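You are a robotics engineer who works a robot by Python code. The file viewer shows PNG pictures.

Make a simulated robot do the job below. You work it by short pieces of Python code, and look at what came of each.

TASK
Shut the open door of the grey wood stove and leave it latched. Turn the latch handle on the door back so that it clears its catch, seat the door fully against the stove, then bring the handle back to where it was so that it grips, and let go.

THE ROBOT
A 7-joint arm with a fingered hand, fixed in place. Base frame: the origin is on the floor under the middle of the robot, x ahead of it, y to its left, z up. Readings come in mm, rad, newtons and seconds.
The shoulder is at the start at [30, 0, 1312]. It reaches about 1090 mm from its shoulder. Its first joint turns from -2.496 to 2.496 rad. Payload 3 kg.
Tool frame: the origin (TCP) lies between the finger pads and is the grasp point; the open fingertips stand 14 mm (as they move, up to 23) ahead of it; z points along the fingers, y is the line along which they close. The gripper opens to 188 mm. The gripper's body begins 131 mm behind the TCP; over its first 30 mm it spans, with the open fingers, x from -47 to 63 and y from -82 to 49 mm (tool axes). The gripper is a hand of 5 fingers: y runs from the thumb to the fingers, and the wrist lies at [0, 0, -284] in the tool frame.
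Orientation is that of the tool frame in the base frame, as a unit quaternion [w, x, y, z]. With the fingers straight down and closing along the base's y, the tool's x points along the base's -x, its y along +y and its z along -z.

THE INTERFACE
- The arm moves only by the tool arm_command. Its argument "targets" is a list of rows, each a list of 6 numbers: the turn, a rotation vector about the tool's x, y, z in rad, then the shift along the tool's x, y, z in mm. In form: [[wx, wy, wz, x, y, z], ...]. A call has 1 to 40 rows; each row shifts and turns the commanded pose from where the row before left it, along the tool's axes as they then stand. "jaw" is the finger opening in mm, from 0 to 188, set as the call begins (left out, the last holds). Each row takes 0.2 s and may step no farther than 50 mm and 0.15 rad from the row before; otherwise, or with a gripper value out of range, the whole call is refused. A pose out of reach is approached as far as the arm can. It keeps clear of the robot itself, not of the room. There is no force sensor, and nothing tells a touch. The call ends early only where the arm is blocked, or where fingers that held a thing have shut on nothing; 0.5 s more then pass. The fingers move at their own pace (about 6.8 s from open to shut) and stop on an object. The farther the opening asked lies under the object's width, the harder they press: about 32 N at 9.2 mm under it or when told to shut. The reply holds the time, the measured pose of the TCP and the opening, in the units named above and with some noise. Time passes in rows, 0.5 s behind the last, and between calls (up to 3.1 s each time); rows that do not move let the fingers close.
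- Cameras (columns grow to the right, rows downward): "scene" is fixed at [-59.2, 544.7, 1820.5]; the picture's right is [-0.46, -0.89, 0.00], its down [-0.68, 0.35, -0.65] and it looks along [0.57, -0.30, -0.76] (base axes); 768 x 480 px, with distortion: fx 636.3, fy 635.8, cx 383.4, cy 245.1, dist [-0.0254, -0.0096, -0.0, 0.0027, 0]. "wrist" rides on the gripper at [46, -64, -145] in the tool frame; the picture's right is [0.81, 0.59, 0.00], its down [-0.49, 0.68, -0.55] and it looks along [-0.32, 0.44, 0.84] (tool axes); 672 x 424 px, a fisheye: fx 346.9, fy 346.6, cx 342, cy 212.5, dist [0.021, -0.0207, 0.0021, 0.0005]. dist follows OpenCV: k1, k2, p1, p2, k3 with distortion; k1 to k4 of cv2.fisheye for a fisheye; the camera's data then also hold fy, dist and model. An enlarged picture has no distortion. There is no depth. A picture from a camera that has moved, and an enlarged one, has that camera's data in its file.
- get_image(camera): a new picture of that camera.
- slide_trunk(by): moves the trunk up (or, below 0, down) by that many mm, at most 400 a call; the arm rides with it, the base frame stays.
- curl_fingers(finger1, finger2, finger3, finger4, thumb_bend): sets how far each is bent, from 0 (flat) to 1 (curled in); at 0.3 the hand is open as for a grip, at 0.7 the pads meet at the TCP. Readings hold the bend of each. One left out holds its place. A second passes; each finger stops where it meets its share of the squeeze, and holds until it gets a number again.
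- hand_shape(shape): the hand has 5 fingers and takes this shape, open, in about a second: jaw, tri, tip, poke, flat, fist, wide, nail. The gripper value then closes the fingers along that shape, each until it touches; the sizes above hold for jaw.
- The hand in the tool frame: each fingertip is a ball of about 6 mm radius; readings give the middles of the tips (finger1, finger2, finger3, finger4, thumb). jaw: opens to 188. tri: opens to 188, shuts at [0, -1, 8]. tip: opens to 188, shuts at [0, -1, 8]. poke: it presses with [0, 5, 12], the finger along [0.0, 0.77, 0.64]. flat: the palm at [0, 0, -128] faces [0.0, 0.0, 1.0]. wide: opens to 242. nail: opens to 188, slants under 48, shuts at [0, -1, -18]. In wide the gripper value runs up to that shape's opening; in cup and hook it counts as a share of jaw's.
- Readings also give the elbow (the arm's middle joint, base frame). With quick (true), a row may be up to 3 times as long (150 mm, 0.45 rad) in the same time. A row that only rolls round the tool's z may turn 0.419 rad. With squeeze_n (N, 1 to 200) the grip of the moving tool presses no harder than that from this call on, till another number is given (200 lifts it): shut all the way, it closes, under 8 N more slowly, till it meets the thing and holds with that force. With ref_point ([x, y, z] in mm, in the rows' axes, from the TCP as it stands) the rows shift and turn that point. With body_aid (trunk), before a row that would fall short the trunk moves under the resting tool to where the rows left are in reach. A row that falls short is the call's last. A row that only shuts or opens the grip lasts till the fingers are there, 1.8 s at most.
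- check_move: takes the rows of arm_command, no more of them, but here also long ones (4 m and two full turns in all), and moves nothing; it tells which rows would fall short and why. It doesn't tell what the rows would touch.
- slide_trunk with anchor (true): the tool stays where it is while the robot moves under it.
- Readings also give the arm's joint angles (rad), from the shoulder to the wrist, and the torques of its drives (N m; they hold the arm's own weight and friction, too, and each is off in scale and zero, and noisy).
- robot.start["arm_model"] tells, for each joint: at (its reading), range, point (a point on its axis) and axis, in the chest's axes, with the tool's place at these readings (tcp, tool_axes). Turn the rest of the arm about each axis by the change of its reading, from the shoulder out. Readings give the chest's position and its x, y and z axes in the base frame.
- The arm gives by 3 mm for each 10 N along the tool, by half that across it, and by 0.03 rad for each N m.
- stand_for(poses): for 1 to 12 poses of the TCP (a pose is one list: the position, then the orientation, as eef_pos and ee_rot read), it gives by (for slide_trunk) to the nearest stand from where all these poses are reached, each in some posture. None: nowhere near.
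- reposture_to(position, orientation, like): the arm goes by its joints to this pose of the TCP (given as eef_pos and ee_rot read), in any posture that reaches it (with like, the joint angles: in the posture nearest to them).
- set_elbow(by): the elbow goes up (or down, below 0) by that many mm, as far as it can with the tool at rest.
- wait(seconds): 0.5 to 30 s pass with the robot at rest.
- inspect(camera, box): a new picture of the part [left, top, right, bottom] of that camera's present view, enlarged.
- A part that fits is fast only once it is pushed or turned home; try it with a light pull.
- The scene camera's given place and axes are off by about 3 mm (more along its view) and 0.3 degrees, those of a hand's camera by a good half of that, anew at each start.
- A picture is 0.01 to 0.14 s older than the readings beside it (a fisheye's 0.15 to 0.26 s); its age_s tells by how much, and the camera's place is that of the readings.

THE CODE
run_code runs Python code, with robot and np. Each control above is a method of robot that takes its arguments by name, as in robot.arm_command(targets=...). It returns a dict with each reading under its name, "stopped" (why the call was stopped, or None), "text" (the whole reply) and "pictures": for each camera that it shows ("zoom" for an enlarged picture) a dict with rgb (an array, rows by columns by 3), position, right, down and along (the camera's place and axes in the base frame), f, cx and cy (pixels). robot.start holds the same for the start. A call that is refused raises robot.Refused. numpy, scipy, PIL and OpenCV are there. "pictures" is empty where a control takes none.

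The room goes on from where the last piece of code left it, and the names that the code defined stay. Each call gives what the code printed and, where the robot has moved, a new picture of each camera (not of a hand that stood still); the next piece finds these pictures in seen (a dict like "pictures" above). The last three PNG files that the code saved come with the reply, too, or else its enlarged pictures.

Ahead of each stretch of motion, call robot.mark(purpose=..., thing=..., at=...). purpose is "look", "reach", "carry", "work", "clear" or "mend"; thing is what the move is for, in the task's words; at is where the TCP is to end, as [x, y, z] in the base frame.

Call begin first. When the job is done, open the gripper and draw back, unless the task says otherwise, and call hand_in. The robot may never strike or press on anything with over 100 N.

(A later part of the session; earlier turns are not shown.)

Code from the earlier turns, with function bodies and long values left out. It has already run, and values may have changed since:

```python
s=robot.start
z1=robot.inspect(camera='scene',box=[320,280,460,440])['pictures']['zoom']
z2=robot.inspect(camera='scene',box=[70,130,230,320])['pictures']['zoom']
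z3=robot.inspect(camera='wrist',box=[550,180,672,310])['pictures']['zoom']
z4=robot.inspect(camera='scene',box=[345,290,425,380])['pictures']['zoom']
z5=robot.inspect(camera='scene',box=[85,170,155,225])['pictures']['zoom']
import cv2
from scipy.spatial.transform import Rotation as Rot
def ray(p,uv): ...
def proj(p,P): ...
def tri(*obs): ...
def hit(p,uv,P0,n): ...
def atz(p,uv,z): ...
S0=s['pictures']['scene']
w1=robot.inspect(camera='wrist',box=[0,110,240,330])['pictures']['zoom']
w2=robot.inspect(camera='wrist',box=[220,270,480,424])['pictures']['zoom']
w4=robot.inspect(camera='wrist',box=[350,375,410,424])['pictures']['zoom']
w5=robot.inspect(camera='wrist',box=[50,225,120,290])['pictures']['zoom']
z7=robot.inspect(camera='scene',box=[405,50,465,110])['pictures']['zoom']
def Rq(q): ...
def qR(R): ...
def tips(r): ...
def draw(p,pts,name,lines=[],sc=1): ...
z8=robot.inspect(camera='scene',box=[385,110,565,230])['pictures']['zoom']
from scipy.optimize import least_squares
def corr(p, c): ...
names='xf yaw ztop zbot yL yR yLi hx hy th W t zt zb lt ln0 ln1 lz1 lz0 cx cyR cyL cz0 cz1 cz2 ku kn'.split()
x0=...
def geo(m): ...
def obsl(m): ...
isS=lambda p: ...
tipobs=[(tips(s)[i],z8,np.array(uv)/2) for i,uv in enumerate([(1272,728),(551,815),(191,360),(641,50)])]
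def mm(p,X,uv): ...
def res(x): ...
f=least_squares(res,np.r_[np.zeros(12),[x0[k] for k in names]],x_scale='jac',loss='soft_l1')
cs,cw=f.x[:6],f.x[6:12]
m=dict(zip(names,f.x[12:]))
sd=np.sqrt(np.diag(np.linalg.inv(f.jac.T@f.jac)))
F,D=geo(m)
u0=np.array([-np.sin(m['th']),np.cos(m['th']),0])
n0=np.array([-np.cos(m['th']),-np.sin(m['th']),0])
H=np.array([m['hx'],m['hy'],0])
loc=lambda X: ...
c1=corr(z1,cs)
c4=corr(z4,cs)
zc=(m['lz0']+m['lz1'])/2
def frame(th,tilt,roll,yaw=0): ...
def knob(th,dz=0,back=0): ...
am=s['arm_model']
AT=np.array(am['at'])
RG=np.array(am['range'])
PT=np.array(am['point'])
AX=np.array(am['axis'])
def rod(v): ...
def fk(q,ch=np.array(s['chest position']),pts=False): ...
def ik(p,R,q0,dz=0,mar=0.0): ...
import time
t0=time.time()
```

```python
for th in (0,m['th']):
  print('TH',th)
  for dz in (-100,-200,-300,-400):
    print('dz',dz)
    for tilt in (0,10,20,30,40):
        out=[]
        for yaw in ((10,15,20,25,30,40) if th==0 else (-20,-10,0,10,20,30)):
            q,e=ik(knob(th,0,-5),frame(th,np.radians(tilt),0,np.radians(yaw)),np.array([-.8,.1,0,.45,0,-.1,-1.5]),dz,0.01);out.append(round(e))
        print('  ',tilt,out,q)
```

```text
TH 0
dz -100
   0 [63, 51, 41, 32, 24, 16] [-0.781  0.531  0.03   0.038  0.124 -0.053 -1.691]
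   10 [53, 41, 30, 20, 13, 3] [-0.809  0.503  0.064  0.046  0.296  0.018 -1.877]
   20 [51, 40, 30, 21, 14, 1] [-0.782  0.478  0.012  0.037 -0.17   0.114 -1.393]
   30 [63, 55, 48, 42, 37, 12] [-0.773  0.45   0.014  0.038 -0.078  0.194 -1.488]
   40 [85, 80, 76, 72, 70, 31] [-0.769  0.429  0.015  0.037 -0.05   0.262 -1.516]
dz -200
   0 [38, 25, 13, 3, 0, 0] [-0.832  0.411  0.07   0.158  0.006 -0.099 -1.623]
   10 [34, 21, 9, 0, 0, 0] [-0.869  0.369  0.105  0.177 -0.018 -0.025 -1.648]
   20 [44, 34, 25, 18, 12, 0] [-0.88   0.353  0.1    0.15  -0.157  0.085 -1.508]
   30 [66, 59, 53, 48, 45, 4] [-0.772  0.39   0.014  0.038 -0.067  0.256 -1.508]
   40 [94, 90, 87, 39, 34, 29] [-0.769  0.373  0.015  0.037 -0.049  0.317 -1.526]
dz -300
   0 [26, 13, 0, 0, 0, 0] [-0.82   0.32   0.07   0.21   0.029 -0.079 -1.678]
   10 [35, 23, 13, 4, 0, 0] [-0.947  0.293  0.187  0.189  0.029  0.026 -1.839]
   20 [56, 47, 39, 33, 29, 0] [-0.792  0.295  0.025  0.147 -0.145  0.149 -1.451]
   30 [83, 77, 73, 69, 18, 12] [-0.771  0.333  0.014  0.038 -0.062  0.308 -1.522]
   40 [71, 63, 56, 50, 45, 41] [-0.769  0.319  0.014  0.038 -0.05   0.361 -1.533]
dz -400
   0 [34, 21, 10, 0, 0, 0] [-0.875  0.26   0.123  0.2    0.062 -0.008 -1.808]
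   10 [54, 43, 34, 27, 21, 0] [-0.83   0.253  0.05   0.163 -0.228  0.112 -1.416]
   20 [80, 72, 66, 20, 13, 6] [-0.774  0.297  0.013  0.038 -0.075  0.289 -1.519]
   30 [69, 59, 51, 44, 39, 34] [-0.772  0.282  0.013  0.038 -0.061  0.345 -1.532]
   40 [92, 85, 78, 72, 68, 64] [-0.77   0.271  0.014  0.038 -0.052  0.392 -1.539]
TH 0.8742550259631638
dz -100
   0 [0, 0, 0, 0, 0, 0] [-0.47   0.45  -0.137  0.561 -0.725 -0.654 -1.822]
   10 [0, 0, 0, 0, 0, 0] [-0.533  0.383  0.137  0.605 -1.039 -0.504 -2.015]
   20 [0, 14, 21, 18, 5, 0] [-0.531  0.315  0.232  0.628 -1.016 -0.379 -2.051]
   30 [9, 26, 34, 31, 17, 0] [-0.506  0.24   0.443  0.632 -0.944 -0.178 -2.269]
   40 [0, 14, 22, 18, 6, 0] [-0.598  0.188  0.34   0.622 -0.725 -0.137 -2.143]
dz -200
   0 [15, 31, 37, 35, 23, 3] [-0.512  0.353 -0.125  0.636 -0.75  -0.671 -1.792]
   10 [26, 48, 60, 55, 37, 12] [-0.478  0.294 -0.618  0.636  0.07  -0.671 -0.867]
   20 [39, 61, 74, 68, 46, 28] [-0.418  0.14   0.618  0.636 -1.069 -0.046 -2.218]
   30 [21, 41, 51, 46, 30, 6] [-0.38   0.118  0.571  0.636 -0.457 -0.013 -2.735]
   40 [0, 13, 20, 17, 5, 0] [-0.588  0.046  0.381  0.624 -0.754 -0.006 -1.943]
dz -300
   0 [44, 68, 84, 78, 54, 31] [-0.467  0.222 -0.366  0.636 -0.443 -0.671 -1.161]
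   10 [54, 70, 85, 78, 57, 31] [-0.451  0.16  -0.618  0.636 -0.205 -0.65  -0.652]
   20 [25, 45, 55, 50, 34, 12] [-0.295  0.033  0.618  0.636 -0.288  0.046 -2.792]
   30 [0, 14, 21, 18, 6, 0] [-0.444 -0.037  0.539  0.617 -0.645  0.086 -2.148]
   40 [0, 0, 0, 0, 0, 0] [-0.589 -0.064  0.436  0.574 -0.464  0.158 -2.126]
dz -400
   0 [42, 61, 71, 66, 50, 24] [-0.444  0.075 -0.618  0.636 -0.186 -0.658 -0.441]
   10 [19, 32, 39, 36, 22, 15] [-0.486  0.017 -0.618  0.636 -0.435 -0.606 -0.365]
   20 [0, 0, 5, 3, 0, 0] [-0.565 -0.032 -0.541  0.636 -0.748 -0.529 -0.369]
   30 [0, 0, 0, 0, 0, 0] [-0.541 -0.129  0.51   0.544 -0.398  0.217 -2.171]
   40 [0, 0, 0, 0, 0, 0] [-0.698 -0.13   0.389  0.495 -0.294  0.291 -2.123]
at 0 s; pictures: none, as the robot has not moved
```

```python
G=dict(hx=m['hx'],hy=m['hy'],pu=451.,ku=486.,kn=49.5,z=1175.)
def un(th): return np.array([-np.sin(th),np.cos(th),0]),np.array([-np.cos(th),-np.sin(th),0])
def pose(th,ph,tilt,yaw,roll,back=0,G=G):
    u,n=un(th);Rl=rod(-n*ph)
    piv=np.array([G['hx'],G['hy'],G['z']])+G['pu']*u+G['kn']*n
    R=Rl@frame(th,np.radians(tilt),np.radians(roll),np.radians(yaw))
    return piv+Rl@u*(G['ku']-G['pu'])-back*R[:,2],R
print(pose(0,0.7,10,30,0))
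def P7(p,R): return list(map(float,p))+qR(R)
th0=m['th']
for yaw in (25,30,35,40):
  for tilt in (5,12,20):
    ps=[pose(th0,0,tilt,yaw,0,40),pose(th0,0,tilt,yaw,0),pose(th0,.7,tilt,yaw,0),pose(.4,.7,tilt,yaw,0),pose(-.02,.7,tilt,yaw,0),pose(-.02,0,tilt,yaw,0)]
    print(yaw,tilt,[robot.stand_for(poses=[P7(*p)])['by'] for p in ps],robot.stand_for(poses=[P7(*p) for p in ps])['by'])
```

```text
(array([ 650.649,  549.112, 1197.548]), array([[-0.15 , -0.5  ,  0.853],
       [ 0.568,  0.662,  0.488],
       [-0.809,  0.558,  0.184]]))
25 5 [None, None, 0.0, 0.0, -100.0, 0.0] None
25 12 [None, None, 0.0, 0.0, 0.0, 0.0] None
25 20 [-400.0, -400.0, 0.0, 0.0, 0.0, 0.0] None
30 5 [None, 0.0, 0.0, 0.0, -100.0, 0.0] None
30 12 [None, 0.0, 0.0, 0.0, 0.0, 0.0] None
30 20 [-400.0, -400.0, 0.0, 0.0, 0.0, 0.0] None
35 5 [0.0, 0.0, 0.0, 0.0, -100.0, 0.0] None
35 12 [0.0, 0.0, 0.0, 0.0, 0.0, 0.0] 0.0
35 20 [-400.0, 0.0, 0.0, 0.0, 0.0, 0.0] -400.0
40 5 [0.0, 0.0, 0.0, 0.0, -100.0, 0.0] -100.0
40 12 [0.0, 0.0, 0.0, 0.0, 0.0, 0.0] 0.0
40 20 [0.0, 0.0, 0.0, 0.0, 0.0, 0.0] 0.0
at 0 s; pictures: scene, wrist
```

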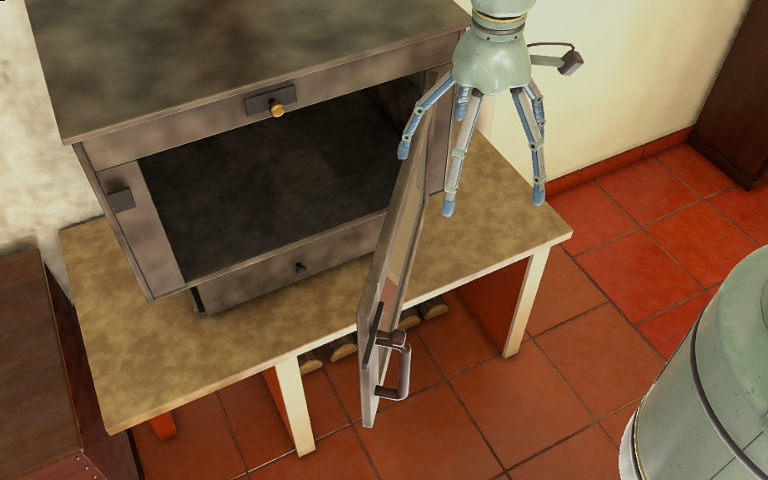

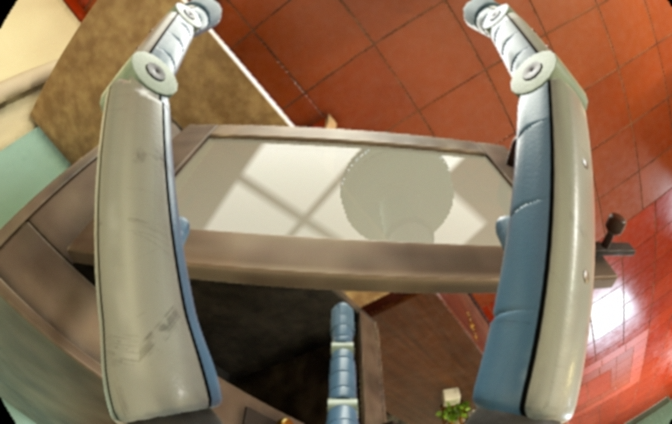

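```python
def rows_between(a,b,dmax=45,rmax=0.14):
    (p0,R0),(p1,R1)=a,b
    w=Rot.from_matrix(R0.T@R1).as_rotvec()
    k=max(1,int(np.ceil(max(np.linalg.norm(p1-p0)/dmax,np.linalg.norm(w)/rmax))))
    return [(p0+(p1-p0)*i/k,R0@rod(w*i/k)) for i in range(1,k+1)]
def to_rows(cur,poses):
    out=[];p,R=cur
    for p1,R1 in poses:
        out.append([float(v) for v in np.r_[Rot.from_matrix(R.T@R1).as_rotvec(),R.T@(p1-p)]]);p,R=p1,R1
    return out
cur=(np.array(s['eef_pos']),Rq(s['ee_rot']))
for yaw in (0,10,15,20):
    print(yaw,[robot.stand_for(poses=[P7(*pose(-.02,0,t,yaw,0))])['by'] for t in (0,10,20,30,40)],[robot.stand_for(poses=[P7(*pose(th0,0,t,yaw,0,30))])['by'] for t in (0,10,20,30,40)])
for yaw,tilt,roll in ((35,12,0),(40,12,0),(40,20,0),(30,12,0)):
    ps=[pose(th0,0,tilt,yaw,roll,40),pose(th0,0,tilt,yaw,roll),pose(th0,.7,tilt,yaw,roll)]+[pose(t,.7,tilt,yaw,roll) for t in np.linspace(th0,-.02,7)[1:]]+[pose(-.02,0,tilt,yaw,roll)]
    r=robot.check_move(targets=to_rows(cur,ps));print(yaw,tilt,r['text'])
```

```text
0 [-200.0, -200.0, None, None, None] [None, None, None, -400.0, -300.0]
10 [-100.0, 0.0, 0.0, 0.0, 0.0] [None, None, None, -400.0, -300.0]
15 [0.0, 0.0, 0.0, 0.0, 0.0] [None, None, None, -400.0, -300.0]
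20 [0.0, 0.0, 0.0, 0.0, 0.0] [None, None, None, -400.0, -300.0]
35 12 would fall short: row 1, 2, 3, 4, 5, 6, 7, 8 (row 1: joint 4 at its end (1 is at the shoulder); short by 157.0 mm and 1.239 rad; another posture of the arm reaches the last pose; with body_aid the robot looks for a place from which the rows are in reach)
fingertips at the last pose, as now bent (base frame): [[666.0, 526.0, 1080.0], [610.0, 623.0, 1115.0], [631.0, 636.0, 1230.0], [699.0, 548.0, 1266.0], [721.0, 479.0, 1173.0]]
40 12 would fall short: row 1, 2, 3, 4, 5, 6, 7, 8 (row 1: joint 4 at its end (1 is at the shoulder); short by 152.0 mm and 1.239 rad; another posture of the arm reaches the last pose; with body_aid the robot looks for a place from which the rows are in reach)
fingertips at the last pose, as now bent (base frame): [[670.0, 526.0, 1079.0], [605.0, 618.0, 1114.0], [624.0, 634.0, 1230.0], [700.0, 551.0, 1265.0], [728.0, 485.0, 1172.0]]
40 20 would fall short: row 1, 2, 3, 4, 5, 6 (row 1: joint 4 at its end (1 is at the shoulder); short by 142.0 mm and 1.117 rad; another posture of the arm reaches the last pose; with body_aid the robot looks for a place from which the rows are in reach)
fingertips at the last pose, as now bent (base frame): [[659.0, 518.0, 1082.0], [599.0, 613.0, 1115.0], [630.0, 639.0, 1226.0], [710.0, 559.0, 1260.0], [728.0, 485.0, 1171.0]]
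30 12 would fall short: row 1, 2, 3, 4, 5, 6, 7, 8 (row 1: joint 4 at its end (1 is at the shoulder); short by 162.0 mm and 1.239 rad; another posture of the arm reaches the last pose; with body_aid the robot looks for a place from which the rows are in reach)
fingertips at the last pose, as now bent (base frame): [[664.0, 525.0, 1079.0], [616.0, 627.0, 1114.0], [638.0, 639.0, 1230.0], [698.0, 544.0, 1265.0], [714.0, 474.0, 1172.0]]
at 0 s; pictures: scene, wrist
```

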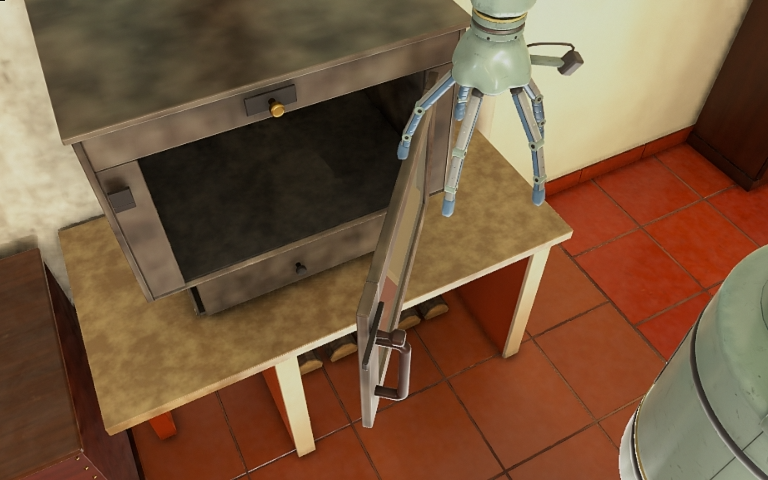

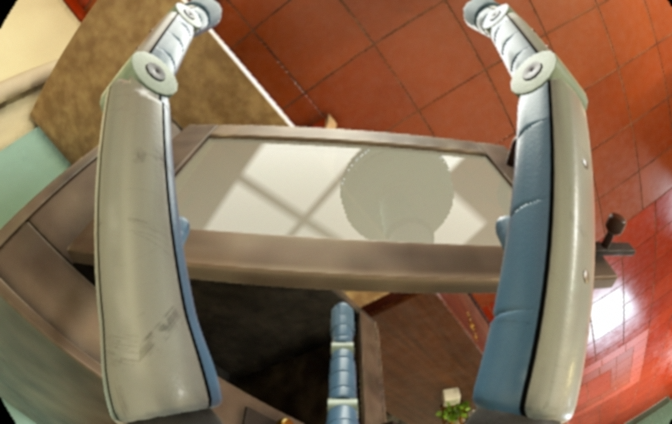

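```python
def Rz(a): c,s_=np.cos(a),np.sin(a);return np.array([[c,-s_,0],[s_,c,0],[0,0,1]])
def Ry(a): c,s_=np.cos(a),np.sin(a);return np.array([[c,0,s_],[0,1,0],[-s_,0,c]])
def Rx(a): c,s_=np.cos(a),np.sin(a);return np.array([[1,0,0],[0,c,-s_],[0,s_,c]])
CH=np.array([0,0,1397.])
def fk(q,ch=CH,pts=False,L=None):
    L=LL if L is None else L
    p=ch+np.array([30.,0,0]);R=Rz(-q[0]);P=[]
    for fn,a,l in [(Ry,q[1],L[0])]*3+[(Rx,q[2],L[0])]*2+[(Ry,q[3],L[0])]*4+[(Rz,q[4],L[1])]+[(Ry,q[5],L[2])]*3+[(Rz,q[6]+np.pi/2,L[3])]:
        P.append(p);R=R@fn(a);p=p+l*R[:,2]
    return (p,R,np.array(P)) if pts else (p,R)
LL=[60.6,60,60,224]
p,R,P=fk(AT,np.zeros(3),True);print(p,R,P[[2,4,8,9,12,13]]-PT[1:])
def multi(p,R,dz,n=25,seed=0):
    rs=np.random.RandomState(seed);sol=[]
    for i in range(n):
        q0=RG[:,0]+rs.rand(7)*(RG[:,1]-RG[:,0]);q,e=ik(p,R,q0,dz,0.005)
        if e<1: sol.append(q)
    return np.array(sorted(sol,key=lambda q:q[0]))
print(multi(*pose(th0,0,12,35,0,40),0))
print(multi(*pose(th0,0,30,10,0,40),-400))
# body outline
Sc=corr(S0,cs)
for uv in [(768,243),(720,290),(690,330),(660,375),(625,430),(619,470)]:
    o,d=ray(Sc,uv);t=-(o[:2]@d[:2])/(d[:2]@d[:2]);X=o+t*d;print(uv,X,np.hypot(*X[:2]))
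```

```text
[ 461.955  139.075 -159.217] [[-1.  0.  0.]
 [ 0.  1.  0.]
 [-0.  0. -1.]] [[-0.038  0.045  0.002]
 [ 0.015 -0.049 -0.033]
 [-0.115  0.053  0.018]
 [-0.046  0.012 -0.013]
 [ 2.186  0.933 -1.017]
 [ 2.2    0.942 -1.017]]
[[ 0.083  0.441  0.618  0.611 -2.59  -0.185 -1.741]
 [ 0.111  0.437  0.448  0.61  -2.169 -0.243 -2.006]
 [ 0.116  0.437  0.423  0.61  -2.121 -0.253 -2.031]
 [ 0.131  0.434  0.337  0.61   1.168  0.29   1.048]
 [ 0.139  0.432  0.292  0.61   1.236  0.31   1.026]
 [ 0.139  0.432  0.286  0.61   1.244  0.312  1.023]
 [ 0.142  0.432  0.274  0.61  -1.88  -0.318 -2.123]
 [ 0.176  0.385 -0.444  0.631  2.166  0.676  1.241]
 [ 0.176  0.385 -0.444  0.631  2.166  0.676  1.241]
 [ 0.19   0.414 -0.05   0.612 -1.485 -0.472 -2.129]
 [ 0.2    0.404 -0.192  0.615 -1.322 -0.542 -2.076]]
[[-0.704 -0.226  0.567  0.59  -1.255  0.272 -1.059]
 [-0.643 -0.218  0.36   0.59  -0.691  0.178 -1.408]
 [-0.64  -0.218  0.351  0.59   2.484 -0.175  1.709]
 [-0.624 -0.217  0.305  0.591  2.677 -0.162  1.56 ]
 [-0.614 -0.216  0.28   0.591  2.793 -0.157  1.468]
 [-0.604 -0.216  0.255  0.591 -0.225  0.153 -1.773]
 [-0.552 -0.215  0.126  0.591  0.404  0.165 -2.281]
 [-0.478 -0.219 -0.05   0.591  0.991  0.239 -2.701]
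 [-0.477 -0.219 -0.052  0.591  0.996  0.24  -2.703]
 [-0.47  -0.219 -0.068  0.591 -2.108 -0.248  0.416]
 [-0.402 -0.228 -0.24   0.592 -1.787 -0.347  0.274]
 [-0.367 -0.235 -0.351  0.592 -1.628 -0.413  0.244]]
(768, 243) [ 127.021   45.009 1362.629] 134.75983792503413
(720, 290) [ 136.716   51.796 1280.347] 146.19914001544268
(690, 330) [ 138.653   53.229 1201.877] 148.51930166393205
(660, 375) [ 138.188   52.882 1097.624] 147.96125229329434
(625, 430) [135.762  51.1   936.141] 145.06027492305694
(619, 470) [113.471  36.515 814.343] 119.20164155729107
at 0 s; pictures: none, as the robot has not moved
```

```python
LL=[60.6,57.4,60,224]
def ik(p,R,q0,dz=0,mar=0.005,w=0.3):
    ch=CH+[0,0,dz];Wt=np.array([1,3,2,4,1,3,1])*w
    def r(q):
        a,b=fk(q,ch);return np.r_[a-p,300*cv2.Rodrigues(R.T@b)[0][:,0],Wt*(q-q0)]
    lo,hi=RG[:,0]+mar,RG[:,1]-mar
    f=least_squares(r,np.clip(q0,lo+1e-4,hi-1e-4),bounds=(lo,hi),max_nfev=60)
    return f.x,np.linalg.norm(f.fun[:6])
def bodyclear(q,dz):
    p,R,P=fk(q,CH+[0,0,dz],True);P=np.vstack([P[8:],p-150*R[:,2]])
    c=np.c_[np.zeros((len(P),2)),np.minimum(P[:,2],1300+dz)]
    return np.min(np.linalg.norm(P-c,axis=1))-148
for dz in (60,0,-100,-300,-400):
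  for tilt,yaw in ((5,30),(12,30),(5,35),(12,35),(20,30),(20,35),(12,40),(30,10),(35,10),(30,20),(35,0)):
    ps=[pose(th0,0,tilt,yaw,0,40),pose(th0,0,tilt,yaw,0),pose(th0,.7,tilt,yaw,0)]+[pose(t,.7,tilt,yaw,0) for t in np.linspace(th0,-.02,5)[1:]]+[pose(-.02,0,tilt,yaw,0)]
    q=np.array([.1,.43,.2,.6,-1.7,-.35,-2.1]) if dz>-200 else np.array([-.6,-.2,.25,.59,-.3,.15,-1.7]);Q=[];E=[]
    for p,R in ps: q,e=ik(p,R,q,dz);Q.append(q);E.append(round(e))
    Q=np.array(Q)
    print(dz,tilt,yaw,E,'q4',Q[:,3].max().round(2),Q[:,3].min().round(2),'q6',abs(Q[:,5]).max().round(2),abs(Q[:,5]).min().round(2),'clr',round(min(bodyclear(q,dz) for q in Q)))
```

```text
60 5 30 [0, 0, 15, 34, 12, 6, 44, 0] q4 0.54 0.16 q6 0.68 0.29 clr 94
60 12 30 [0, 0, 0, 2, 0, 0, 21, 0] q4 0.58 0.19 q6 0.68 0.26 clr 95
60 5 35 [0, 0, 20, 16, 12, 16, 51, 0] q4 0.51 0.19 q6 0.68 0.31 clr 121
60 12 35 [0, 0, 0, 0, 0, 0, 27, 0] q4 0.56 0.2 q6 0.68 0.27 clr 122
60 20 30 [0, 0, 0, 0, 0, 0, 0, 0] q4 0.63 0.2 q6 0.61 0.19 clr 99
60 20 35 [0, 0, 0, 0, 0, 0, 2, 0] q4 0.6 0.19 q6 0.62 0.2 clr 125
60 12 40 [0, 0, 0, 0, 0, 4, 35, 0] q4 0.53 0.21 q6 0.67 0.28 clr 149
60 30 10 [77, 58, 0, 0, 0, 0, 0, 6] q4 0.64 0.06 q6 0.45 0.21 clr 42
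60 35 10 [92, 69, 0, 0, 0, 0, 0, 1] q4 0.64 -0.04 q6 0.4 0.17 clr 100
60 30 20 [52, 35, 0, 0, 0, 0, 0, 0] q4 0.64 0.14 q6 0.47 0.16 clr 106
60 35 0 [109, 90, 24, 3, 0, 0, 0, 37] q4 0.64 0.05 q6 0.53 0.14 clr -4
0 5 30 [0, 0, 0, 5, 0, 0, 11, 0] q4 0.59 0.17 q6 0.68 0.32 clr 94
0 12 30 [0, 0, 0, 0, 0, 0, 0, 0] q4 0.64 0.21 q6 0.65 0.26 clr 95
0 5 35 [0, 0, 0, 13, 0, 0, 17, 0] q4 0.57 0.18 q6 0.68 0.33 clr 121
0 12 35 [0, 0, 0, 0, 0, 0, 0, 0] q4 0.61 0.19 q6 0.66 0.24 clr 122
0 20 30 [22, 14, 0, 0, 0, 0, 0, 0] q4 0.64 0.2 q6 0.58 0.15 clr 121
0 20 35 [5, 0, 0, 0, 0, 0, 0, 0] q4 0.64 0.18 q6 0.59 0.13 clr 130
0 12 40 [0, 0, 0, 0, 0, 0, 1, 0] q4 0.58 0.18 q6 0.67 0.28 clr 149
0 30 10 [111, 92, 21, 12, 0, 0, 0, 5] q4 0.64 0.1 q6 0.43 0.19 clr 114
0 35 10 [113, 92, 18, 7, 0, 0, 0, 19] q4 0.64 0.13 q6 0.39 0.18 clr 139
0 30 20 [77, 62, 0, 0, 0, 0, 0, 0] q4 0.64 0.18 q6 0.47 0.16 clr 132
0 35 0 [128, 105, 48, 26, 0, 0, 0, 35] q4 0.64 0.08 q6 0.38 0.15 clr 151
-100 5 30 [22, 20, 0, 0, 0, 0, 0, 0] q4 0.64 0.25 q6 0.65 0.28 clr 99
-100 12 30 [39, 35, 0, 0, 0, 0, 0, 0] q4 0.64 0.29 q6 0.6 0.25 clr 118
-100 5 35 [4, 4, 0, 0, 0, 0, 0, 0] q4 0.64 0.24 q6 0.66 0.26 clr 121
-100 12 35 [19, 17, 0, 0, 0, 0, 0, 0] q4 0.64 0.26 q6 0.6 0.21 clr 138
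-100 20 30 [50, 45, 0, 0, 0, 0, 0, 0] q4 0.64 0.3 q6 0.55 0.19 clr 138
-100 20 35 [30, 27, 0, 0, 0, 0, 0, 0] q4 0.64 0.31 q6 0.54 0.18 clr 157
-100 12 40 [0, 0, 0, 0, 0, 0, 0, 0] q4 0.64 0.28 q6 0.6 0.22 clr 152
-100 30 10 [119, 105, 53, 43, 0, 0, 0, 14] q4 0.64 0.17 q6 0.4 0.19 clr 176
-100 35 10 [101, 89, 42, 29, 0, 0, 0, 31] q4 0.64 0.19 q6 0.36 0.14 clr 188
-100 30 20 [87, 77, 21, 18, 0, 0, 0, 1] q4 0.64 0.21 q6 0.42 0.17 clr 161
-100 35 0 [108, 95, 64, 37, 0, 0, 0, 45] q4 0.64 0.14 q6 0.31 0.06 clr 210
-300 5 30 [87, 83, 122, 155, 171, 0, 0, 0] q4 0.64 0.29 q6 0.45 0.01 clr 248
-300 12 30 [56, 53, 92, 122, 138, 0, 0, 0] q4 0.64 0.21 q6 0.38 0.01 clr 248
-300 5 35 [86, 81, 127, 158, 173, 140, 0, 0] q4 0.64 -0.04 q6 0.3 0.07 clr 246
-300 12 35 [52, 48, 99, 126, 141, 138, 47, 0] q4 0.64 -0.07 q6 0.25 0.02 clr 249
-300 20 30 [27, 28, 58, 86, 101, 0, 0, 0] q4 0.64 0.05 q6 0.29 0.02 clr 248
-300 20 35 [14, 14, 66, 90, 103, 103, 49, 0] q4 0.64 0.02 q6 0.25 0.06 clr 257
-300 12 40 [55, 51, 107, 131, 143, 126, 52, 0] q4 0.63 -0.06 q6 0.31 0.03 clr 263
-300 30 10 [32, 31, 30, 10, 0, 0, 0, 62] q4 0.64 0.24 q6 0.24 0.06 clr 268
-300 35 10 [11, 12, 10, 0, 0, 0, 0, 81] q4 0.64 0.24 q6 0.23 0.09 clr 266
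-300 30 20 [18, 19, 22, 33, 0, 0, 0, 53] q4 0.64 0.18 q6 0.19 0.01 clr 256
-300 35 0 [14, 14, 9, 0, 0, 0, 0, 91] q4 0.64 0.19 q6 0.3 0.04 clr 273
-400 5 30 [46, 42, 83, 116, 0, 0, 0, 0] q4 0.64 0.24 q6 0.39 0.06 clr 238
-400 12 30 [12, 10, 53, 84, 0, 0, 0, 0] q4 0.64 0.0 q6 0.3 0.07 clr 257
-400 5 35 [47, 43, 88, 119, 135, 0, 0, 0] q4 0.64 0.21 q6 0.37 0.01 clr 265
-400 12 35 [14, 11, 59, 87, 102, 0, 0, 0] q4 0.62 0.08 q6 0.29 0.02 clr 270
-400 20 30 [0, 0, 18, 47, 0, 0, 0, 0] q4 0.64 0.1 q6 0.23 0.07 clr 264
-400 20 35 [0, 0, 26, 51, 65, 0, 0, 0] q4 0.61 0.19 q6 0.26 0.02 clr 274
-400 12 40 [16, 14, 66, 91, 105, 105, 38, 0] q4 0.59 -0.04 q6 0.3 0.07 clr 278
-400 30 10 [0, 0, 0, 0, 0, 0, 0, 95] q4 0.61 0.2 q6 0.24 0.02 clr 293
-400 35 10 [0, 0, 0, 0, 0, 0, 0, 43] q4 0.57 -0.07 q6 0.45 0.0 clr 322
-400 30 20 [0, 0, 0, 0, 0, 0, 0, 86] q4 0.61 0.24 q6 0.21 0.0 clr 295
-400 35 0 [0, 0, 0, 0, 0, 0, 0, 65] q4 0.56 -0.06 q6 0.46 0.07 clr 336
at 0 s; pictures: none, as the robot has not moved
```

```python
def boxd(X,lo,hi):
    d=np.maximum(np.array(lo)-X,X-np.array(hi));return np.linalg.norm(np.maximum(d,0),axis=-1)+np.minimum(d.max(-1),0)
def dloc(X,th,G=G):
    u,n=un(th);Y=np.atleast_2d(X)-[G['hx'],G['hy'],0];return np.c_[Y@u,Y@n,Y[:,2]]
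AZ=np.radians([-18,54,126,198,-90])
def handpts(w):
    r=w/2+6;f_=w/188;zt=8+36*f_*(1-f_);P=[];Rr=[]
    for a in AZ:
        e=np.array([np.cos(a),np.sin(a),0])
        for rr,z,k in ((r,zt,7),(r+5,zt-20,9),(max(r,55),-55,12),(max(r*.75,50),-100,12),(42,-140,14)): P.append(e*rr+[0,0,z]);Rr.append(k)
    P+=[[0,0,-160],[0,0,-230],[52,-72,-155]];Rr+=[55,45,30]
    return np.array(P),np.array(Rr)
def doorclear(p,R,w,th):
    P,r=handpts(w);X=dloc(p+P@R.T,th)
    return [round(float((boxd(X,lo,hi)-r).min()),1) for lo,hi in (([0,0,905],[487,14.5,1210]),([444,17,1168],[532,23,1183]),([452,14,975],[472,63,1132]))]
TI,YA,RO=13,34,180
for w in (36,40): print(w,doorclear(*pose(th0,0,TI,YA,RO),w,th0))
qs=np.array(s['joint angles'])
job=[pose(th0,0,TI,YA,RO),pose(th0,.35,TI,YA,RO),pose(th0,.7,TI,YA,RO)]+[pose(t,.7,TI,YA,RO) for t in np.linspace(th0,-.02,9)[1:]]+[pose(-.02,.35,TI,YA,RO),pose(-.02,0,TI,YA,RO),pose(-.02,0,TI,YA,RO,100)]
for g in ([0.14,0.43,0.2,0.61,-1.8,-0.34,1.02],[0.14,0.43,0.2,0.61,1.3,0.34,-2.12]):
    qp,e=ik(*pose(th0,0,TI,YA,RO,40),np.array(g));print(qp,e)
    path=[]
    for t in np.linspace(0,1,13)[1:]:
        q=qs+(qp-qs)*t;p,R=fk(q);path.append((p,R));print('  ',p,R[:,2],doorclear(p,R,188-150*t,th0),round(bodyclear(q,0)))
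    print(robot.check_move(targets=to_rows(cur,path+job))['text'])
```

```text
36 [3.5, -3.6, 13.8]
40 [2.1, -3.2, 12.7]
[ 0.16   0.428  0.206  0.622 -1.739 -0.343  0.937] 6.0869424037879614e-05
   [ 484.843  100.558 1201.641] [ 0.063 -0.049 -0.997] [-5.5, 169.3, 181.8] 342
   [ 500.385   71.885 1165.664] [ 0.114 -0.069 -0.991] [13.4, 206.2, 210.7] 342
   [ 507.634   54.776 1130.841] [ 0.154 -0.057 -0.986] [30.3, 230.1, 233.6] 333
   [ 505.961   50.298 1097.332] [ 0.181 -0.01  -0.983] [43.7, 243.0, 241.6] 314
   [ 494.869   58.664 1066.595] [ 0.192  0.071 -0.979] [53.8, 244.6, 238.9] 292
   [ 474.456   79.256 1041.349] [ 0.187  0.182 -0.965] [60.9, 235.1, 222.7] 270
   [ 445.825  110.577 1025.214] [ 0.165  0.318 -0.934] [62.1, 215.5, 184.7] 246
   [ 411.307  150.157 1022.086] [ 0.134  0.47  -0.872] [56.6, 183.3, 135.3] 222
   [ 374.39   194.472 1035.349] [ 0.102  0.626 -0.773] [50.4, 144.9, 82.5] 198
   [ 339.33   238.957 1067.078] [ 0.078  0.772 -0.63 ] [44.0, 98.8, 35.3] 170
   [ 310.502  278.208 1117.376] [ 0.075  0.892 -0.445] [38.4, 46.9, 10.0] 142
   [ 291.585  306.407 1183.998] [ 0.1    0.969 -0.225] [35.1, 28.8, 23.7] 117
every row is in reach
fingertips at the last pose, as now bent (base frame): [[585.0, 547.0, 1287.0], [639.0, 449.0, 1252.0], [617.0, 434.0, 1137.0], [549.0, 524.0, 1101.0], [530.0, 593.0, 1194.0]]
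[ 0.159  0.429  0.214  0.622  1.392  0.339 -2.203] 2.2569288634908956e-05
   [ 406.334  145.772 1202.469] [-0.166  0.079 -0.983] [8.8, 110.4, 116.5] 306
   [ 354.066  158.632 1178.338] [-0.312  0.177 -0.934] [38.8, 103.9, 93.7] 274
   [ 307.879  176.652 1165.721] [-0.425  0.29  -0.858] [61.0, 96.3, 81.2] 247
   [ 270.373  198.521 1162.523] [-0.5    0.411 -0.762] [76.2, 82.0, 52.8] 224
   [ 243.268  222.492 1166.245] [-0.533  0.535 -0.656] [83.1, 76.9, 42.4] 205
   [ 227.289  246.585 1174.188] [-0.524  0.653 -0.546] [83.4, 75.1, 42.8] 192
   [ 222.147  268.812 1183.662] [-0.475  0.76  -0.443] [78.8, 70.3, 43.4] 184
   [ 226.592  287.393 1192.191] [-0.392  0.85  -0.353] [69.5, 60.9, 44.7] 179
   [ 238.562  300.951 1197.693] [-0.283  0.917 -0.283] [58.4, 49.9, 44.0] 169
   [ 255.396  308.658 1198.632] [-0.157  0.959 -0.237] [48.8, 40.3, 40.9] 154
   [ 274.089  310.322 1194.125] [-0.026  0.976 -0.218] [38.6, 33.9, 36.1] 135
   [ 291.585  306.407 1183.998] [ 0.1    0.969 -0.225] [35.1, 28.8, 23.7] 117
would fall short: row 22, 23, 24, 25, 26 (row 22: joint 5 at its end (1 is at the shoulder); short by 54.0 mm and 0.105 rad; another posture of the arm reaches the last pose; with body_aid the robot looks for a place from which the rows are in reach)
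fingertips at the last pose, as now bent (base frame): [[585.0, 547.0, 1287.0], [639.0, 448.0, 1252.0], [617.0, 434.0, 1137.0], [549.0, 524.0, 1101.0], [530.0, 593.0, 1194.0]]
at 0 s; pictures: scene, wrist
```

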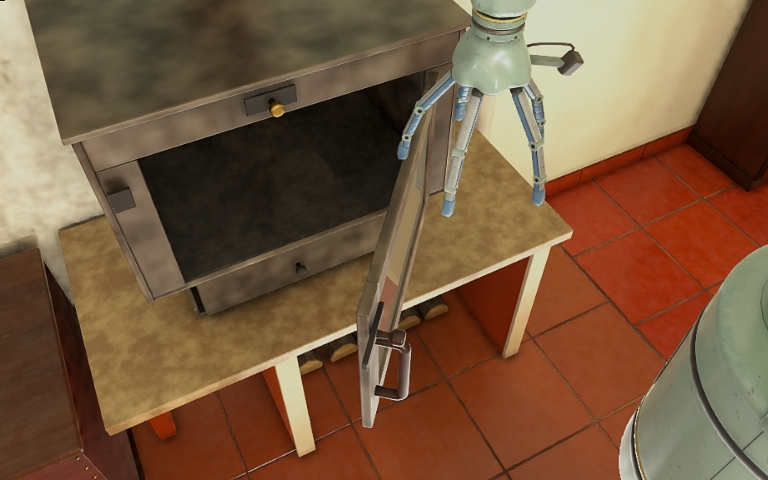

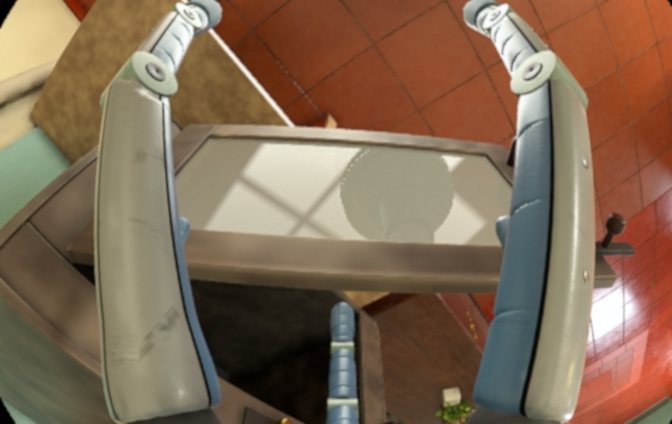

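```python
pre=pose(th0,0,TI,YA,RO,42)
qp,e=ik(*pre,np.array([0.14,0.43,0.1,0.61,-1.7,-0.36,1.0]));print(qp)
N=28;ts=np.linspace(0,1,N+1);Bs=np.stack([np.sin(np.pi*k*ts) for k in (1,2,3)],1)
def Qof(x): return qs+np.outer(ts,qp-qs)+Bs@x.reshape(3,7)
def dc(p,R,w,th):
    P,r=handpts(w);X=dloc(p+P@R.T,th)
    return min(float((boxd(X,lo,hi)-r).min()) for lo,hi in (([0,0,905],[487,14.5,1210]),([444,17,1168],[532,23,1183]),([452,14,975],[472,63,1132]),([475,23,1164],[497,57,1187])))
def rr(x):
    Q=Qof(x);PR=[fk(q) for q in Q];P=np.array([a for a,b in PR])
    Wv=np.array([cv2.Rodrigues(b[1]@a[1].T)[0][:,0] for a,b in zip(PR[:-1],PR[1:])])
    need=np.interp(ts,[0,.15,.8,1],[10,45,45,10])
    c=np.array([dc(p,R,max(40,188-5*i),th0) for i,(p,R) in enumerate(PR)])
    return np.r_[np.diff(P,axis=0).ravel(),200*Wv.ravel(),(np.diff(Q,axis=0)*[1,3,2,4,1,3,1]*100).ravel(),2*np.maximum(need-c,0),2000*np.maximum(Q-(RG[:,1]-.02),0).ravel(),2000*np.maximum(RG[:,0]+.02-Q,0).ravel()]
f2=least_squares(rr,np.zeros(21),max_nfev=40);Q=Qof(f2.x)
d0=cur[0]-fk(qs)[0]
path=[(fk(q)[0]+d0*(1-t),fk(q)[1]) for q,t in zip(Q[1:],ts[1:])];path[-1]=pre
rows=np.array(to_rows(cur,path))
for i,(q,(p,R)) in enumerate(zip(Q[1:],path)): print(q,p.round(),R[:,2].round(2),round(dc(p,R,max(40,188-5*i),th0)),round(bodyclear(q,0)),np.linalg.norm(rows[i,:3]).round(3),np.linalg.norm(rows[i,3:]).round())
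print(robot.check_move(targets=to_rows(cur,path+job[0:1]+job[2:-1]))['text'])
```

```text
[ 0.177  0.424  0.127  0.622 -1.653 -0.381  0.937]
[-0.377  0.171  0.124  0.427 -0.242  0.301 -1.094] [ 450.  128. 1241.] [ 0.01  0.03 -1.  ] 19 327 0.081 15.0
[-0.358  0.153  0.152  0.451 -0.291  0.282 -1.021] [ 438.  122. 1242.] [ 0.02  0.06 -1.  ] 26 311 0.076 13.0
[-0.339  0.138  0.18   0.475 -0.343  0.262 -0.944] [ 426.  120. 1240.] [ 0.03  0.09 -1.  ] 34 297 0.07 12.0
[-0.321  0.126  0.206  0.497 -0.399  0.242 -0.864] [ 415.  122. 1237.] [ 0.04  0.13 -0.99] 40 283 0.064 12.0
[-0.304  0.117  0.229  0.518 -0.461  0.22  -0.778] [ 405.  125. 1231.] [ 0.05  0.16 -0.99] 43 271 0.06 12.0
[-0.287  0.113  0.249  0.537 -0.529  0.198 -0.688] [ 397.  131. 1224.] [ 0.06  0.19 -0.98] 45 260 0.057 12.0
[-0.27   0.114  0.266  0.555 -0.603  0.174 -0.592] [ 390.  137. 1215.] [ 0.07  0.22 -0.97] 46 251 0.055 13.0
[-0.251  0.119  0.28   0.57  -0.683  0.148 -0.491] [ 385.  145. 1205.] [ 0.08  0.24 -0.97] 47 244 0.055 14.0
[-0.232  0.127  0.29   0.584 -0.768  0.122 -0.387] [ 381.  152. 1193.] [ 0.09  0.28 -0.96] 46 238 0.057 14.0
[-0.21   0.139  0.295  0.595 -0.858  0.095 -0.279] [ 378.  160. 1181.] [ 0.1   0.31 -0.95] 46 232 0.06 15.0
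[-0.186  0.153  0.298  0.605 -0.95   0.067 -0.17 ] [ 376.  168. 1170.] [ 0.1   0.35 -0.93] 45 225 0.064 14.0
[-0.159  0.168  0.296  0.612 -1.043  0.039 -0.062] [ 373.  176. 1159.] [ 0.11  0.39 -0.92] 44 219 0.068 14.0
[-0.129  0.185  0.291  0.618 -1.136  0.01   0.045] [ 370.  184. 1149.] [ 0.11  0.43 -0.9 ] 44 213 0.072 12.0
[-0.096  0.202  0.283  0.622 -1.225 -0.018  0.148] [ 367.  191. 1142.] [ 0.11  0.47 -0.87] 44 205 0.075 11.0
[-0.06   0.218  0.273  0.625 -1.311 -0.046  0.246] [ 363.  197. 1136.] [ 0.1   0.52 -0.85] 43 199 0.078 10.0
[-0.024  0.234  0.261  0.627 -1.39  -0.073  0.339] [ 358.  203. 1132.] [ 0.1   0.57 -0.82] 43 192 0.08 9.0
[ 0.013  0.249  0.247  0.627 -1.461 -0.1    0.424] [ 353.  209. 1130.] [ 0.09  0.61 -0.78] 43 186 0.081 8.0
[ 0.05   0.263  0.233  0.627 -1.524 -0.127  0.502] [ 347.  215. 1131.] [ 0.08  0.66 -0.75] 44 180 0.083 8.0
[ 0.084  0.277  0.219  0.627 -1.577 -0.153  0.573] [ 340.  220. 1132.] [ 0.07  0.7  -0.71] 46 175 0.084 9.0
[ 0.114  0.291  0.205  0.626 -1.619 -0.178  0.635] [ 333.  227. 1136.] [ 0.06  0.75 -0.66] 47 170 0.086 10.0
[ 0.14   0.305  0.191  0.625 -1.652 -0.204  0.691] [ 326.  234. 1140.] [ 0.05  0.79 -0.62] 46 164 0.088 11.0
[ 0.161  0.319  0.179  0.624 -1.674 -0.229  0.739] [ 319.  243. 1146.] [ 0.05  0.82 -0.56] 47 159 0.091 12.0
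[ 0.175  0.334  0.168  0.624 -1.686 -0.254  0.782] [ 313.  253. 1152.] [ 0.04  0.86 -0.51] 41 153 0.094 13.0
[ 0.184  0.351  0.158  0.623 -1.69  -0.279  0.819] [ 307.  263. 1159.] [ 0.04  0.89 -0.45] 34 147 0.097 14.0
[ 0.188  0.368  0.149  0.623 -1.688 -0.305  0.853] [ 301.  274. 1166.] [ 0.05  0.92 -0.39] 27 140 0.1 14.0
[ 0.187  0.386  0.141  0.622 -1.679 -0.33   0.883] [ 297.  285. 1172.] [ 0.06  0.94 -0.34] 22 132 0.102 14.0
[ 0.183  0.405  0.134  0.622 -1.667 -0.355  0.911] [ 294.  295. 1179.] [ 0.08  0.96 -0.28] 20 125 0.103 13.0
[ 0.177  0.424  0.127  0.622 -1.653 -0.381  0.937] [ 291.  304. 1184.] [ 0.1   0.97 -0.22] 19 117 0.103 11.0
would fall short: row 37, 38, 39, 40 (row 37: joint 5 at its end (1 is at the shoulder); short by 54.0 mm and 0.105 rad; another posture of the arm reaches the last pose; with body_aid the robot looks for a place from which the rows are in reach)
fingertips at the last pose, as now bent (base frame): [[667.0, 600.0, 1264.0], [721.0, 501.0, 1229.0], [699.0, 487.0, 1114.0], [631.0, 577.0, 1079.0], [612.0, 646.0, 1172.0]]
at 0 s; pictures: scene, wrist
```

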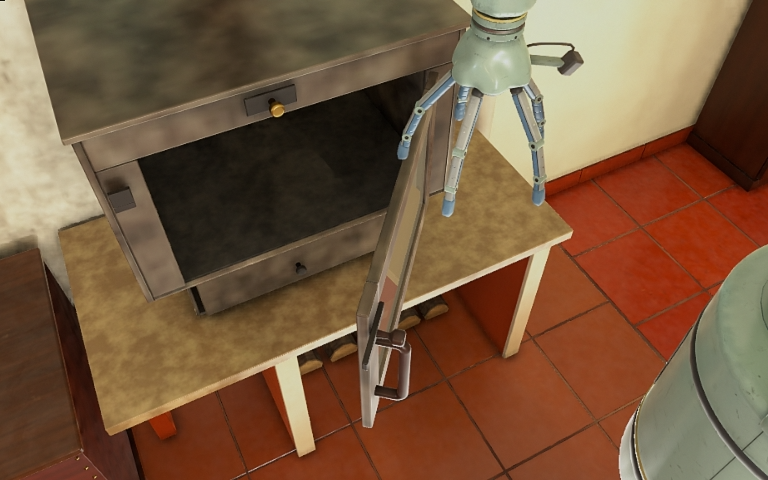

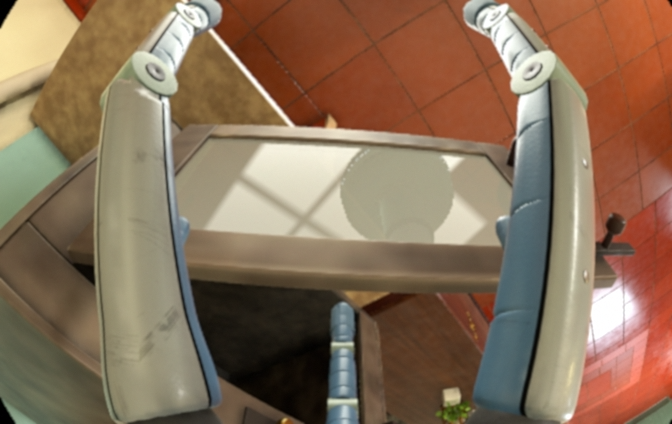

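```python
jobc=[job[0],job[2],job[4],job[6],job[8],job[10],job[12]]
cands={}
for q3m in (-0.1,0.0,0.05,0.1,0.15,0.2):
    def rr2(x):
        Q=Qof(x);ref=np.interp(ts,[0,.4,.6,1],[qs[2],q3m,q3m,qp[2]])
        return np.r_[rr(x),1000*(Q[:,2]-ref)]
    f3=least_squares(rr2,f2.x,max_nfev=25);Q=Qof(f3.x)
    path=[(fk(q)[0]+d0*(1-t),fk(q)[1]) for q,t in zip(Q[1:],ts[1:])];path[-1]=pre
    cands[q3m]=(Q,path)
    P=np.array([p for p,R in path])
    print(q3m,round(f3.cost),P[:,2].min().round(),np.linalg.norm(np.diff(P,axis=0),axis=1).sum().round(),Q[np.argmin(abs(Q[:,5]))],robot.check_move(targets=to_rows(cur,path+jobc))['text'].split('\n')[0][:110])
```

```text
-0.1 10928 1132.0 336.0 [-0.427  0.115 -0.077  0.62  -0.645 -0.004  0.123] every row is in reach
0.0 9922 1135.0 325.0 [-0.359  0.124  0.005  0.623 -0.759 -0.012  0.119] would fall short: row 34, 35 (row 34: joint 5 at its end (1 is at the shoulder); short by 106.0 mm and 0.227 r
0.05 9550 1136.0 321.0 [-0.328  0.124  0.052  0.621 -0.785 -0.001  0.062] would fall short: row 34, 35 (row 34: joint 5 at its end (1 is at the shoulder); short by 108.0 mm and 0.227 r
0.1 9264 1136.0 318.0 [-0.298  0.125  0.099  0.619 -0.808  0.011  0.006] would fall short: row 34, 35 (row 34: joint 5 at its end (1 is at the shoulder); short by 106.0 mm and 0.227 r
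0.15 9060 1136.0 318.0 [-0.242  0.143  0.149  0.621 -0.923 -0.001  0.056] would fall short: row 34, 35 (row 34: joint 5 at its end (1 is at the shoulder); short by 108.0 mm and 0.227 r
0.2 8937 1134.0 319.0 [-0.186  0.165  0.201  0.622 -1.042 -0.01   0.103] would fall short: row 34, 35 (row 34: joint 5 at its end (1 is at the shoulder); short by 108.0 mm and 0.227 r
at 0 s; pictures: scene, wrist
```

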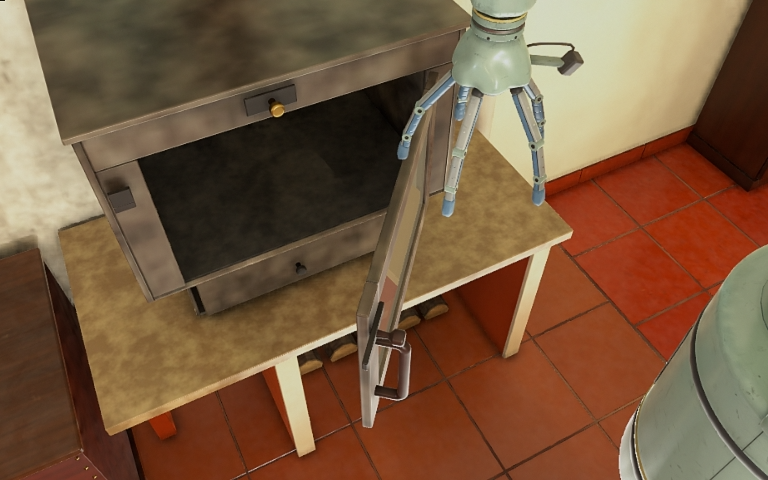

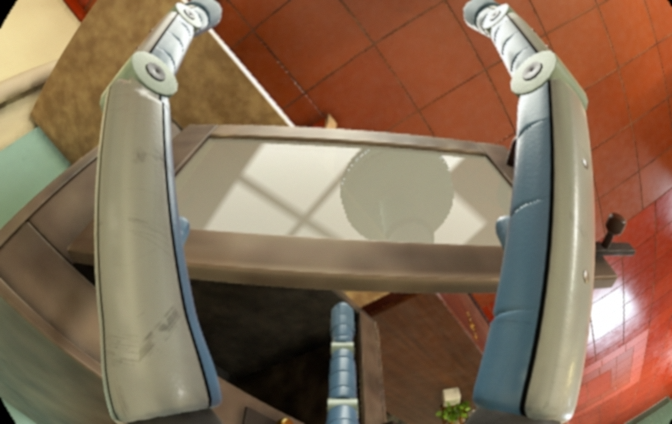

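```python
for q3m in (-0.2,-0.3):
    def rr2(x):
        Q=Qof(x);ref=np.interp(ts,[0,.4,.6,1],[qs[2],q3m,q3m,qp[2]])
        return np.r_[rr(x),1000*(Q[:,2]-ref)]
    f3=least_squares(rr2,f2.x,max_nfev=25);Q=Qof(f3.x)
    path=[(fk(q)[0]+d0*(1-t),fk(q)[1]) for q,t in zip(Q[1:],ts[1:])];path[-1]=pre
    cands[q3m]=(Q,path)
for q3m in (0.0,-0.1,-0.2,-0.3):
    Q,path=cands[q3m];P=np.array([p for p,R in path]);rows=np.array(to_rows(cur,path))
    out=[]
    for a in (-.15,0,.15,.3):
        pa=[(p,R@Rz(a*np.sin(2*np.pi*t))) for (p,R),t in zip(path,ts[1:])]
        out.append(robot.check_move(targets=to_rows(cur,pa+jobc))['text'].split('\n')[0][:30])
    print(q3m,np.linalg.norm(np.diff(P,axis=0),axis=1).sum().round(),np.linalg.norm(rows[:,:3],axis=1).sum().round(2),np.linalg.norm(rows[:,:3],axis=1).max().round(2),out)
```

```text
0.0 325.0 2.42 0.11 ['would fall short: row 34, 35 (', 'would fall short: row 34, 35 (', 'every row is in reach', 'every row is in reach']
-0.1 336.0 2.53 0.12 ['every row is in reach', 'every row is in reach', 'every row is in reach', 'every row is in reach']
-0.2 355.0 2.65 0.13 ['would fall short: row 34, 35 (', 'every row is in reach', 'every row is in reach', 'every row is in reach']
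-0.3 380.0 2.76 0.13 ['every row is in reach', 'every row is in reach', 'every row is in reach', 'every row is in reach']
at 0 s; pictures: scene, wrist
```

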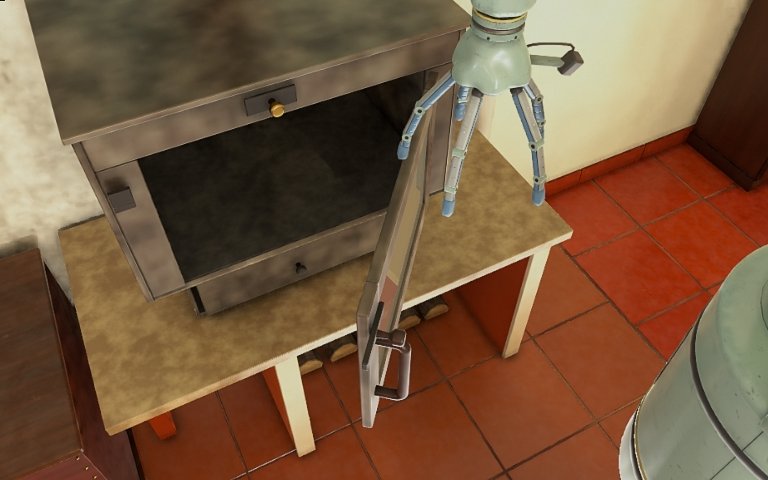

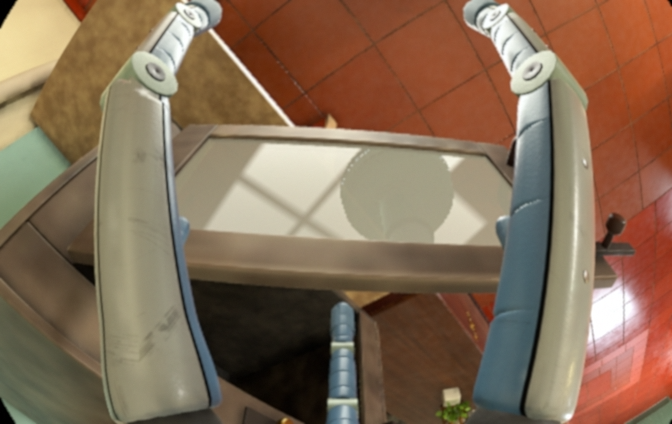

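```python
Q=(2*cands[-0.1][0]+cands[-0.2][0])/3
path=[(fk(q)[0]+d0*(1-t),fk(q)[1]@Rz(0.2*np.sin(2*np.pi*t)*np.sin(np.pi*t)**.5)) for q,t in zip(Q[1:-1],ts[1:-1])]+[pre]
rows=np.array(to_rows(cur,path))
for i,(p,R) in enumerate(path): print(p.round(),R[:,2].round(2),[round(dc(p,R,w,th0)) for w in (max(40,188-5.5*i),max(40,188-4.5*i))],np.linalg.norm(rows[i,:3]).round(3),np.linalg.norm(rows[i,3:]).round())
print(robot.check_move(targets=to_rows(cur,path+jobc))['text'])
```

```text
[ 454.  135. 1244.] [ 0.06 -0.02 -1.  ] [21, 21] 0.106 9.0
[ 447.  131. 1247.] [ 0.12 -0.04 -0.99] [27, 27] 0.111 8.0
[ 441.  126. 1248.] [ 0.18 -0.05 -0.98] [35, 35] 0.112 8.0
[ 435.  122. 1247.] [ 0.23 -0.06 -0.97] [42, 42] 0.108 7.0
[ 431.  119. 1243.] [ 0.27 -0.06 -0.96] [49, 48] 0.099 6.0
[ 428.  117. 1237.] [ 0.31 -0.06 -0.95] [53, 52] 0.088 7.0
[ 427.  117. 1228.] [ 0.34 -0.05 -0.94] [54, 52] 0.073 9.0
[ 425.  119. 1218.] [ 0.35 -0.04 -0.93] [51, 49] 0.058 11.0
[ 424.  123. 1206.] [ 0.36 -0.02 -0.93] [49, 46] 0.046 13.0
[ 422.  129. 1192.] [ 0.36  0.01 -0.93] [47, 44] 0.039 15.0
[ 419.  136. 1178.] [ 0.35  0.05 -0.94] [46, 42] 0.042 16.0
[ 414.  144. 1164.] [ 0.33  0.09 -0.94] [45, 41] 0.049 17.0
[ 409.  152. 1152.] [ 0.3   0.14 -0.95] [45, 41] 0.057 16.0
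[ 401.  160. 1142.] [ 0.26  0.19 -0.95] [46, 41] 0.065 15.0
[ 394.  168. 1135.] [ 0.23  0.25 -0.94] [48, 42] 0.071 13.0
[ 386.  175. 1131.] [ 0.19  0.31 -0.93] [49, 43] 0.077 11.0
[ 379.  182. 1131.] [ 0.16  0.38 -0.91] [50, 44] 0.083 10.0
[ 371.  190. 1134.] [ 0.13  0.45 -0.89] [51, 45] 0.09 11.0
[ 364.  198. 1139.] [ 0.1   0.52 -0.85] [52, 45] 0.097 12.0
[ 357.  207. 1146.] [ 0.08  0.59 -0.8 ] [51, 44] 0.105 14.0
[ 349.  218. 1153.] [ 0.07  0.66 -0.75] [50, 43] 0.114 15.0
[ 341.  230. 1160.] [ 0.05  0.73 -0.69] [48, 41] 0.122 16.0
[ 332.  243. 1167.] [ 0.04  0.79 -0.62] [46, 38] 0.131 17.0
[ 323.  257. 1173.] [ 0.04  0.84 -0.54] [40, 35] 0.138 18.0
[ 314.  270. 1178.] [ 0.04  0.89 -0.46] [29, 28] 0.144 17.0
[ 306.  283. 1181.] [ 0.05  0.93 -0.38] [22, 26] 0.146 16.0
[ 298.  295. 1184.] [ 0.07  0.95 -0.3 ] [18, 20] 0.144 14.0
[ 291.  304. 1184.] [ 0.1   0.97 -0.22] [15, 18] 0.135 11.0
every row is in reach
fingertips at the last pose, as now bent (base frame): [[667.0, 600.0, 1265.0], [721.0, 501.0, 1230.0], [698.0, 487.0, 1115.0], [631.0, 576.0, 1080.0], [611.0, 646.0, 1172.0]]
at 0 s; pictures: scene, wrist
```

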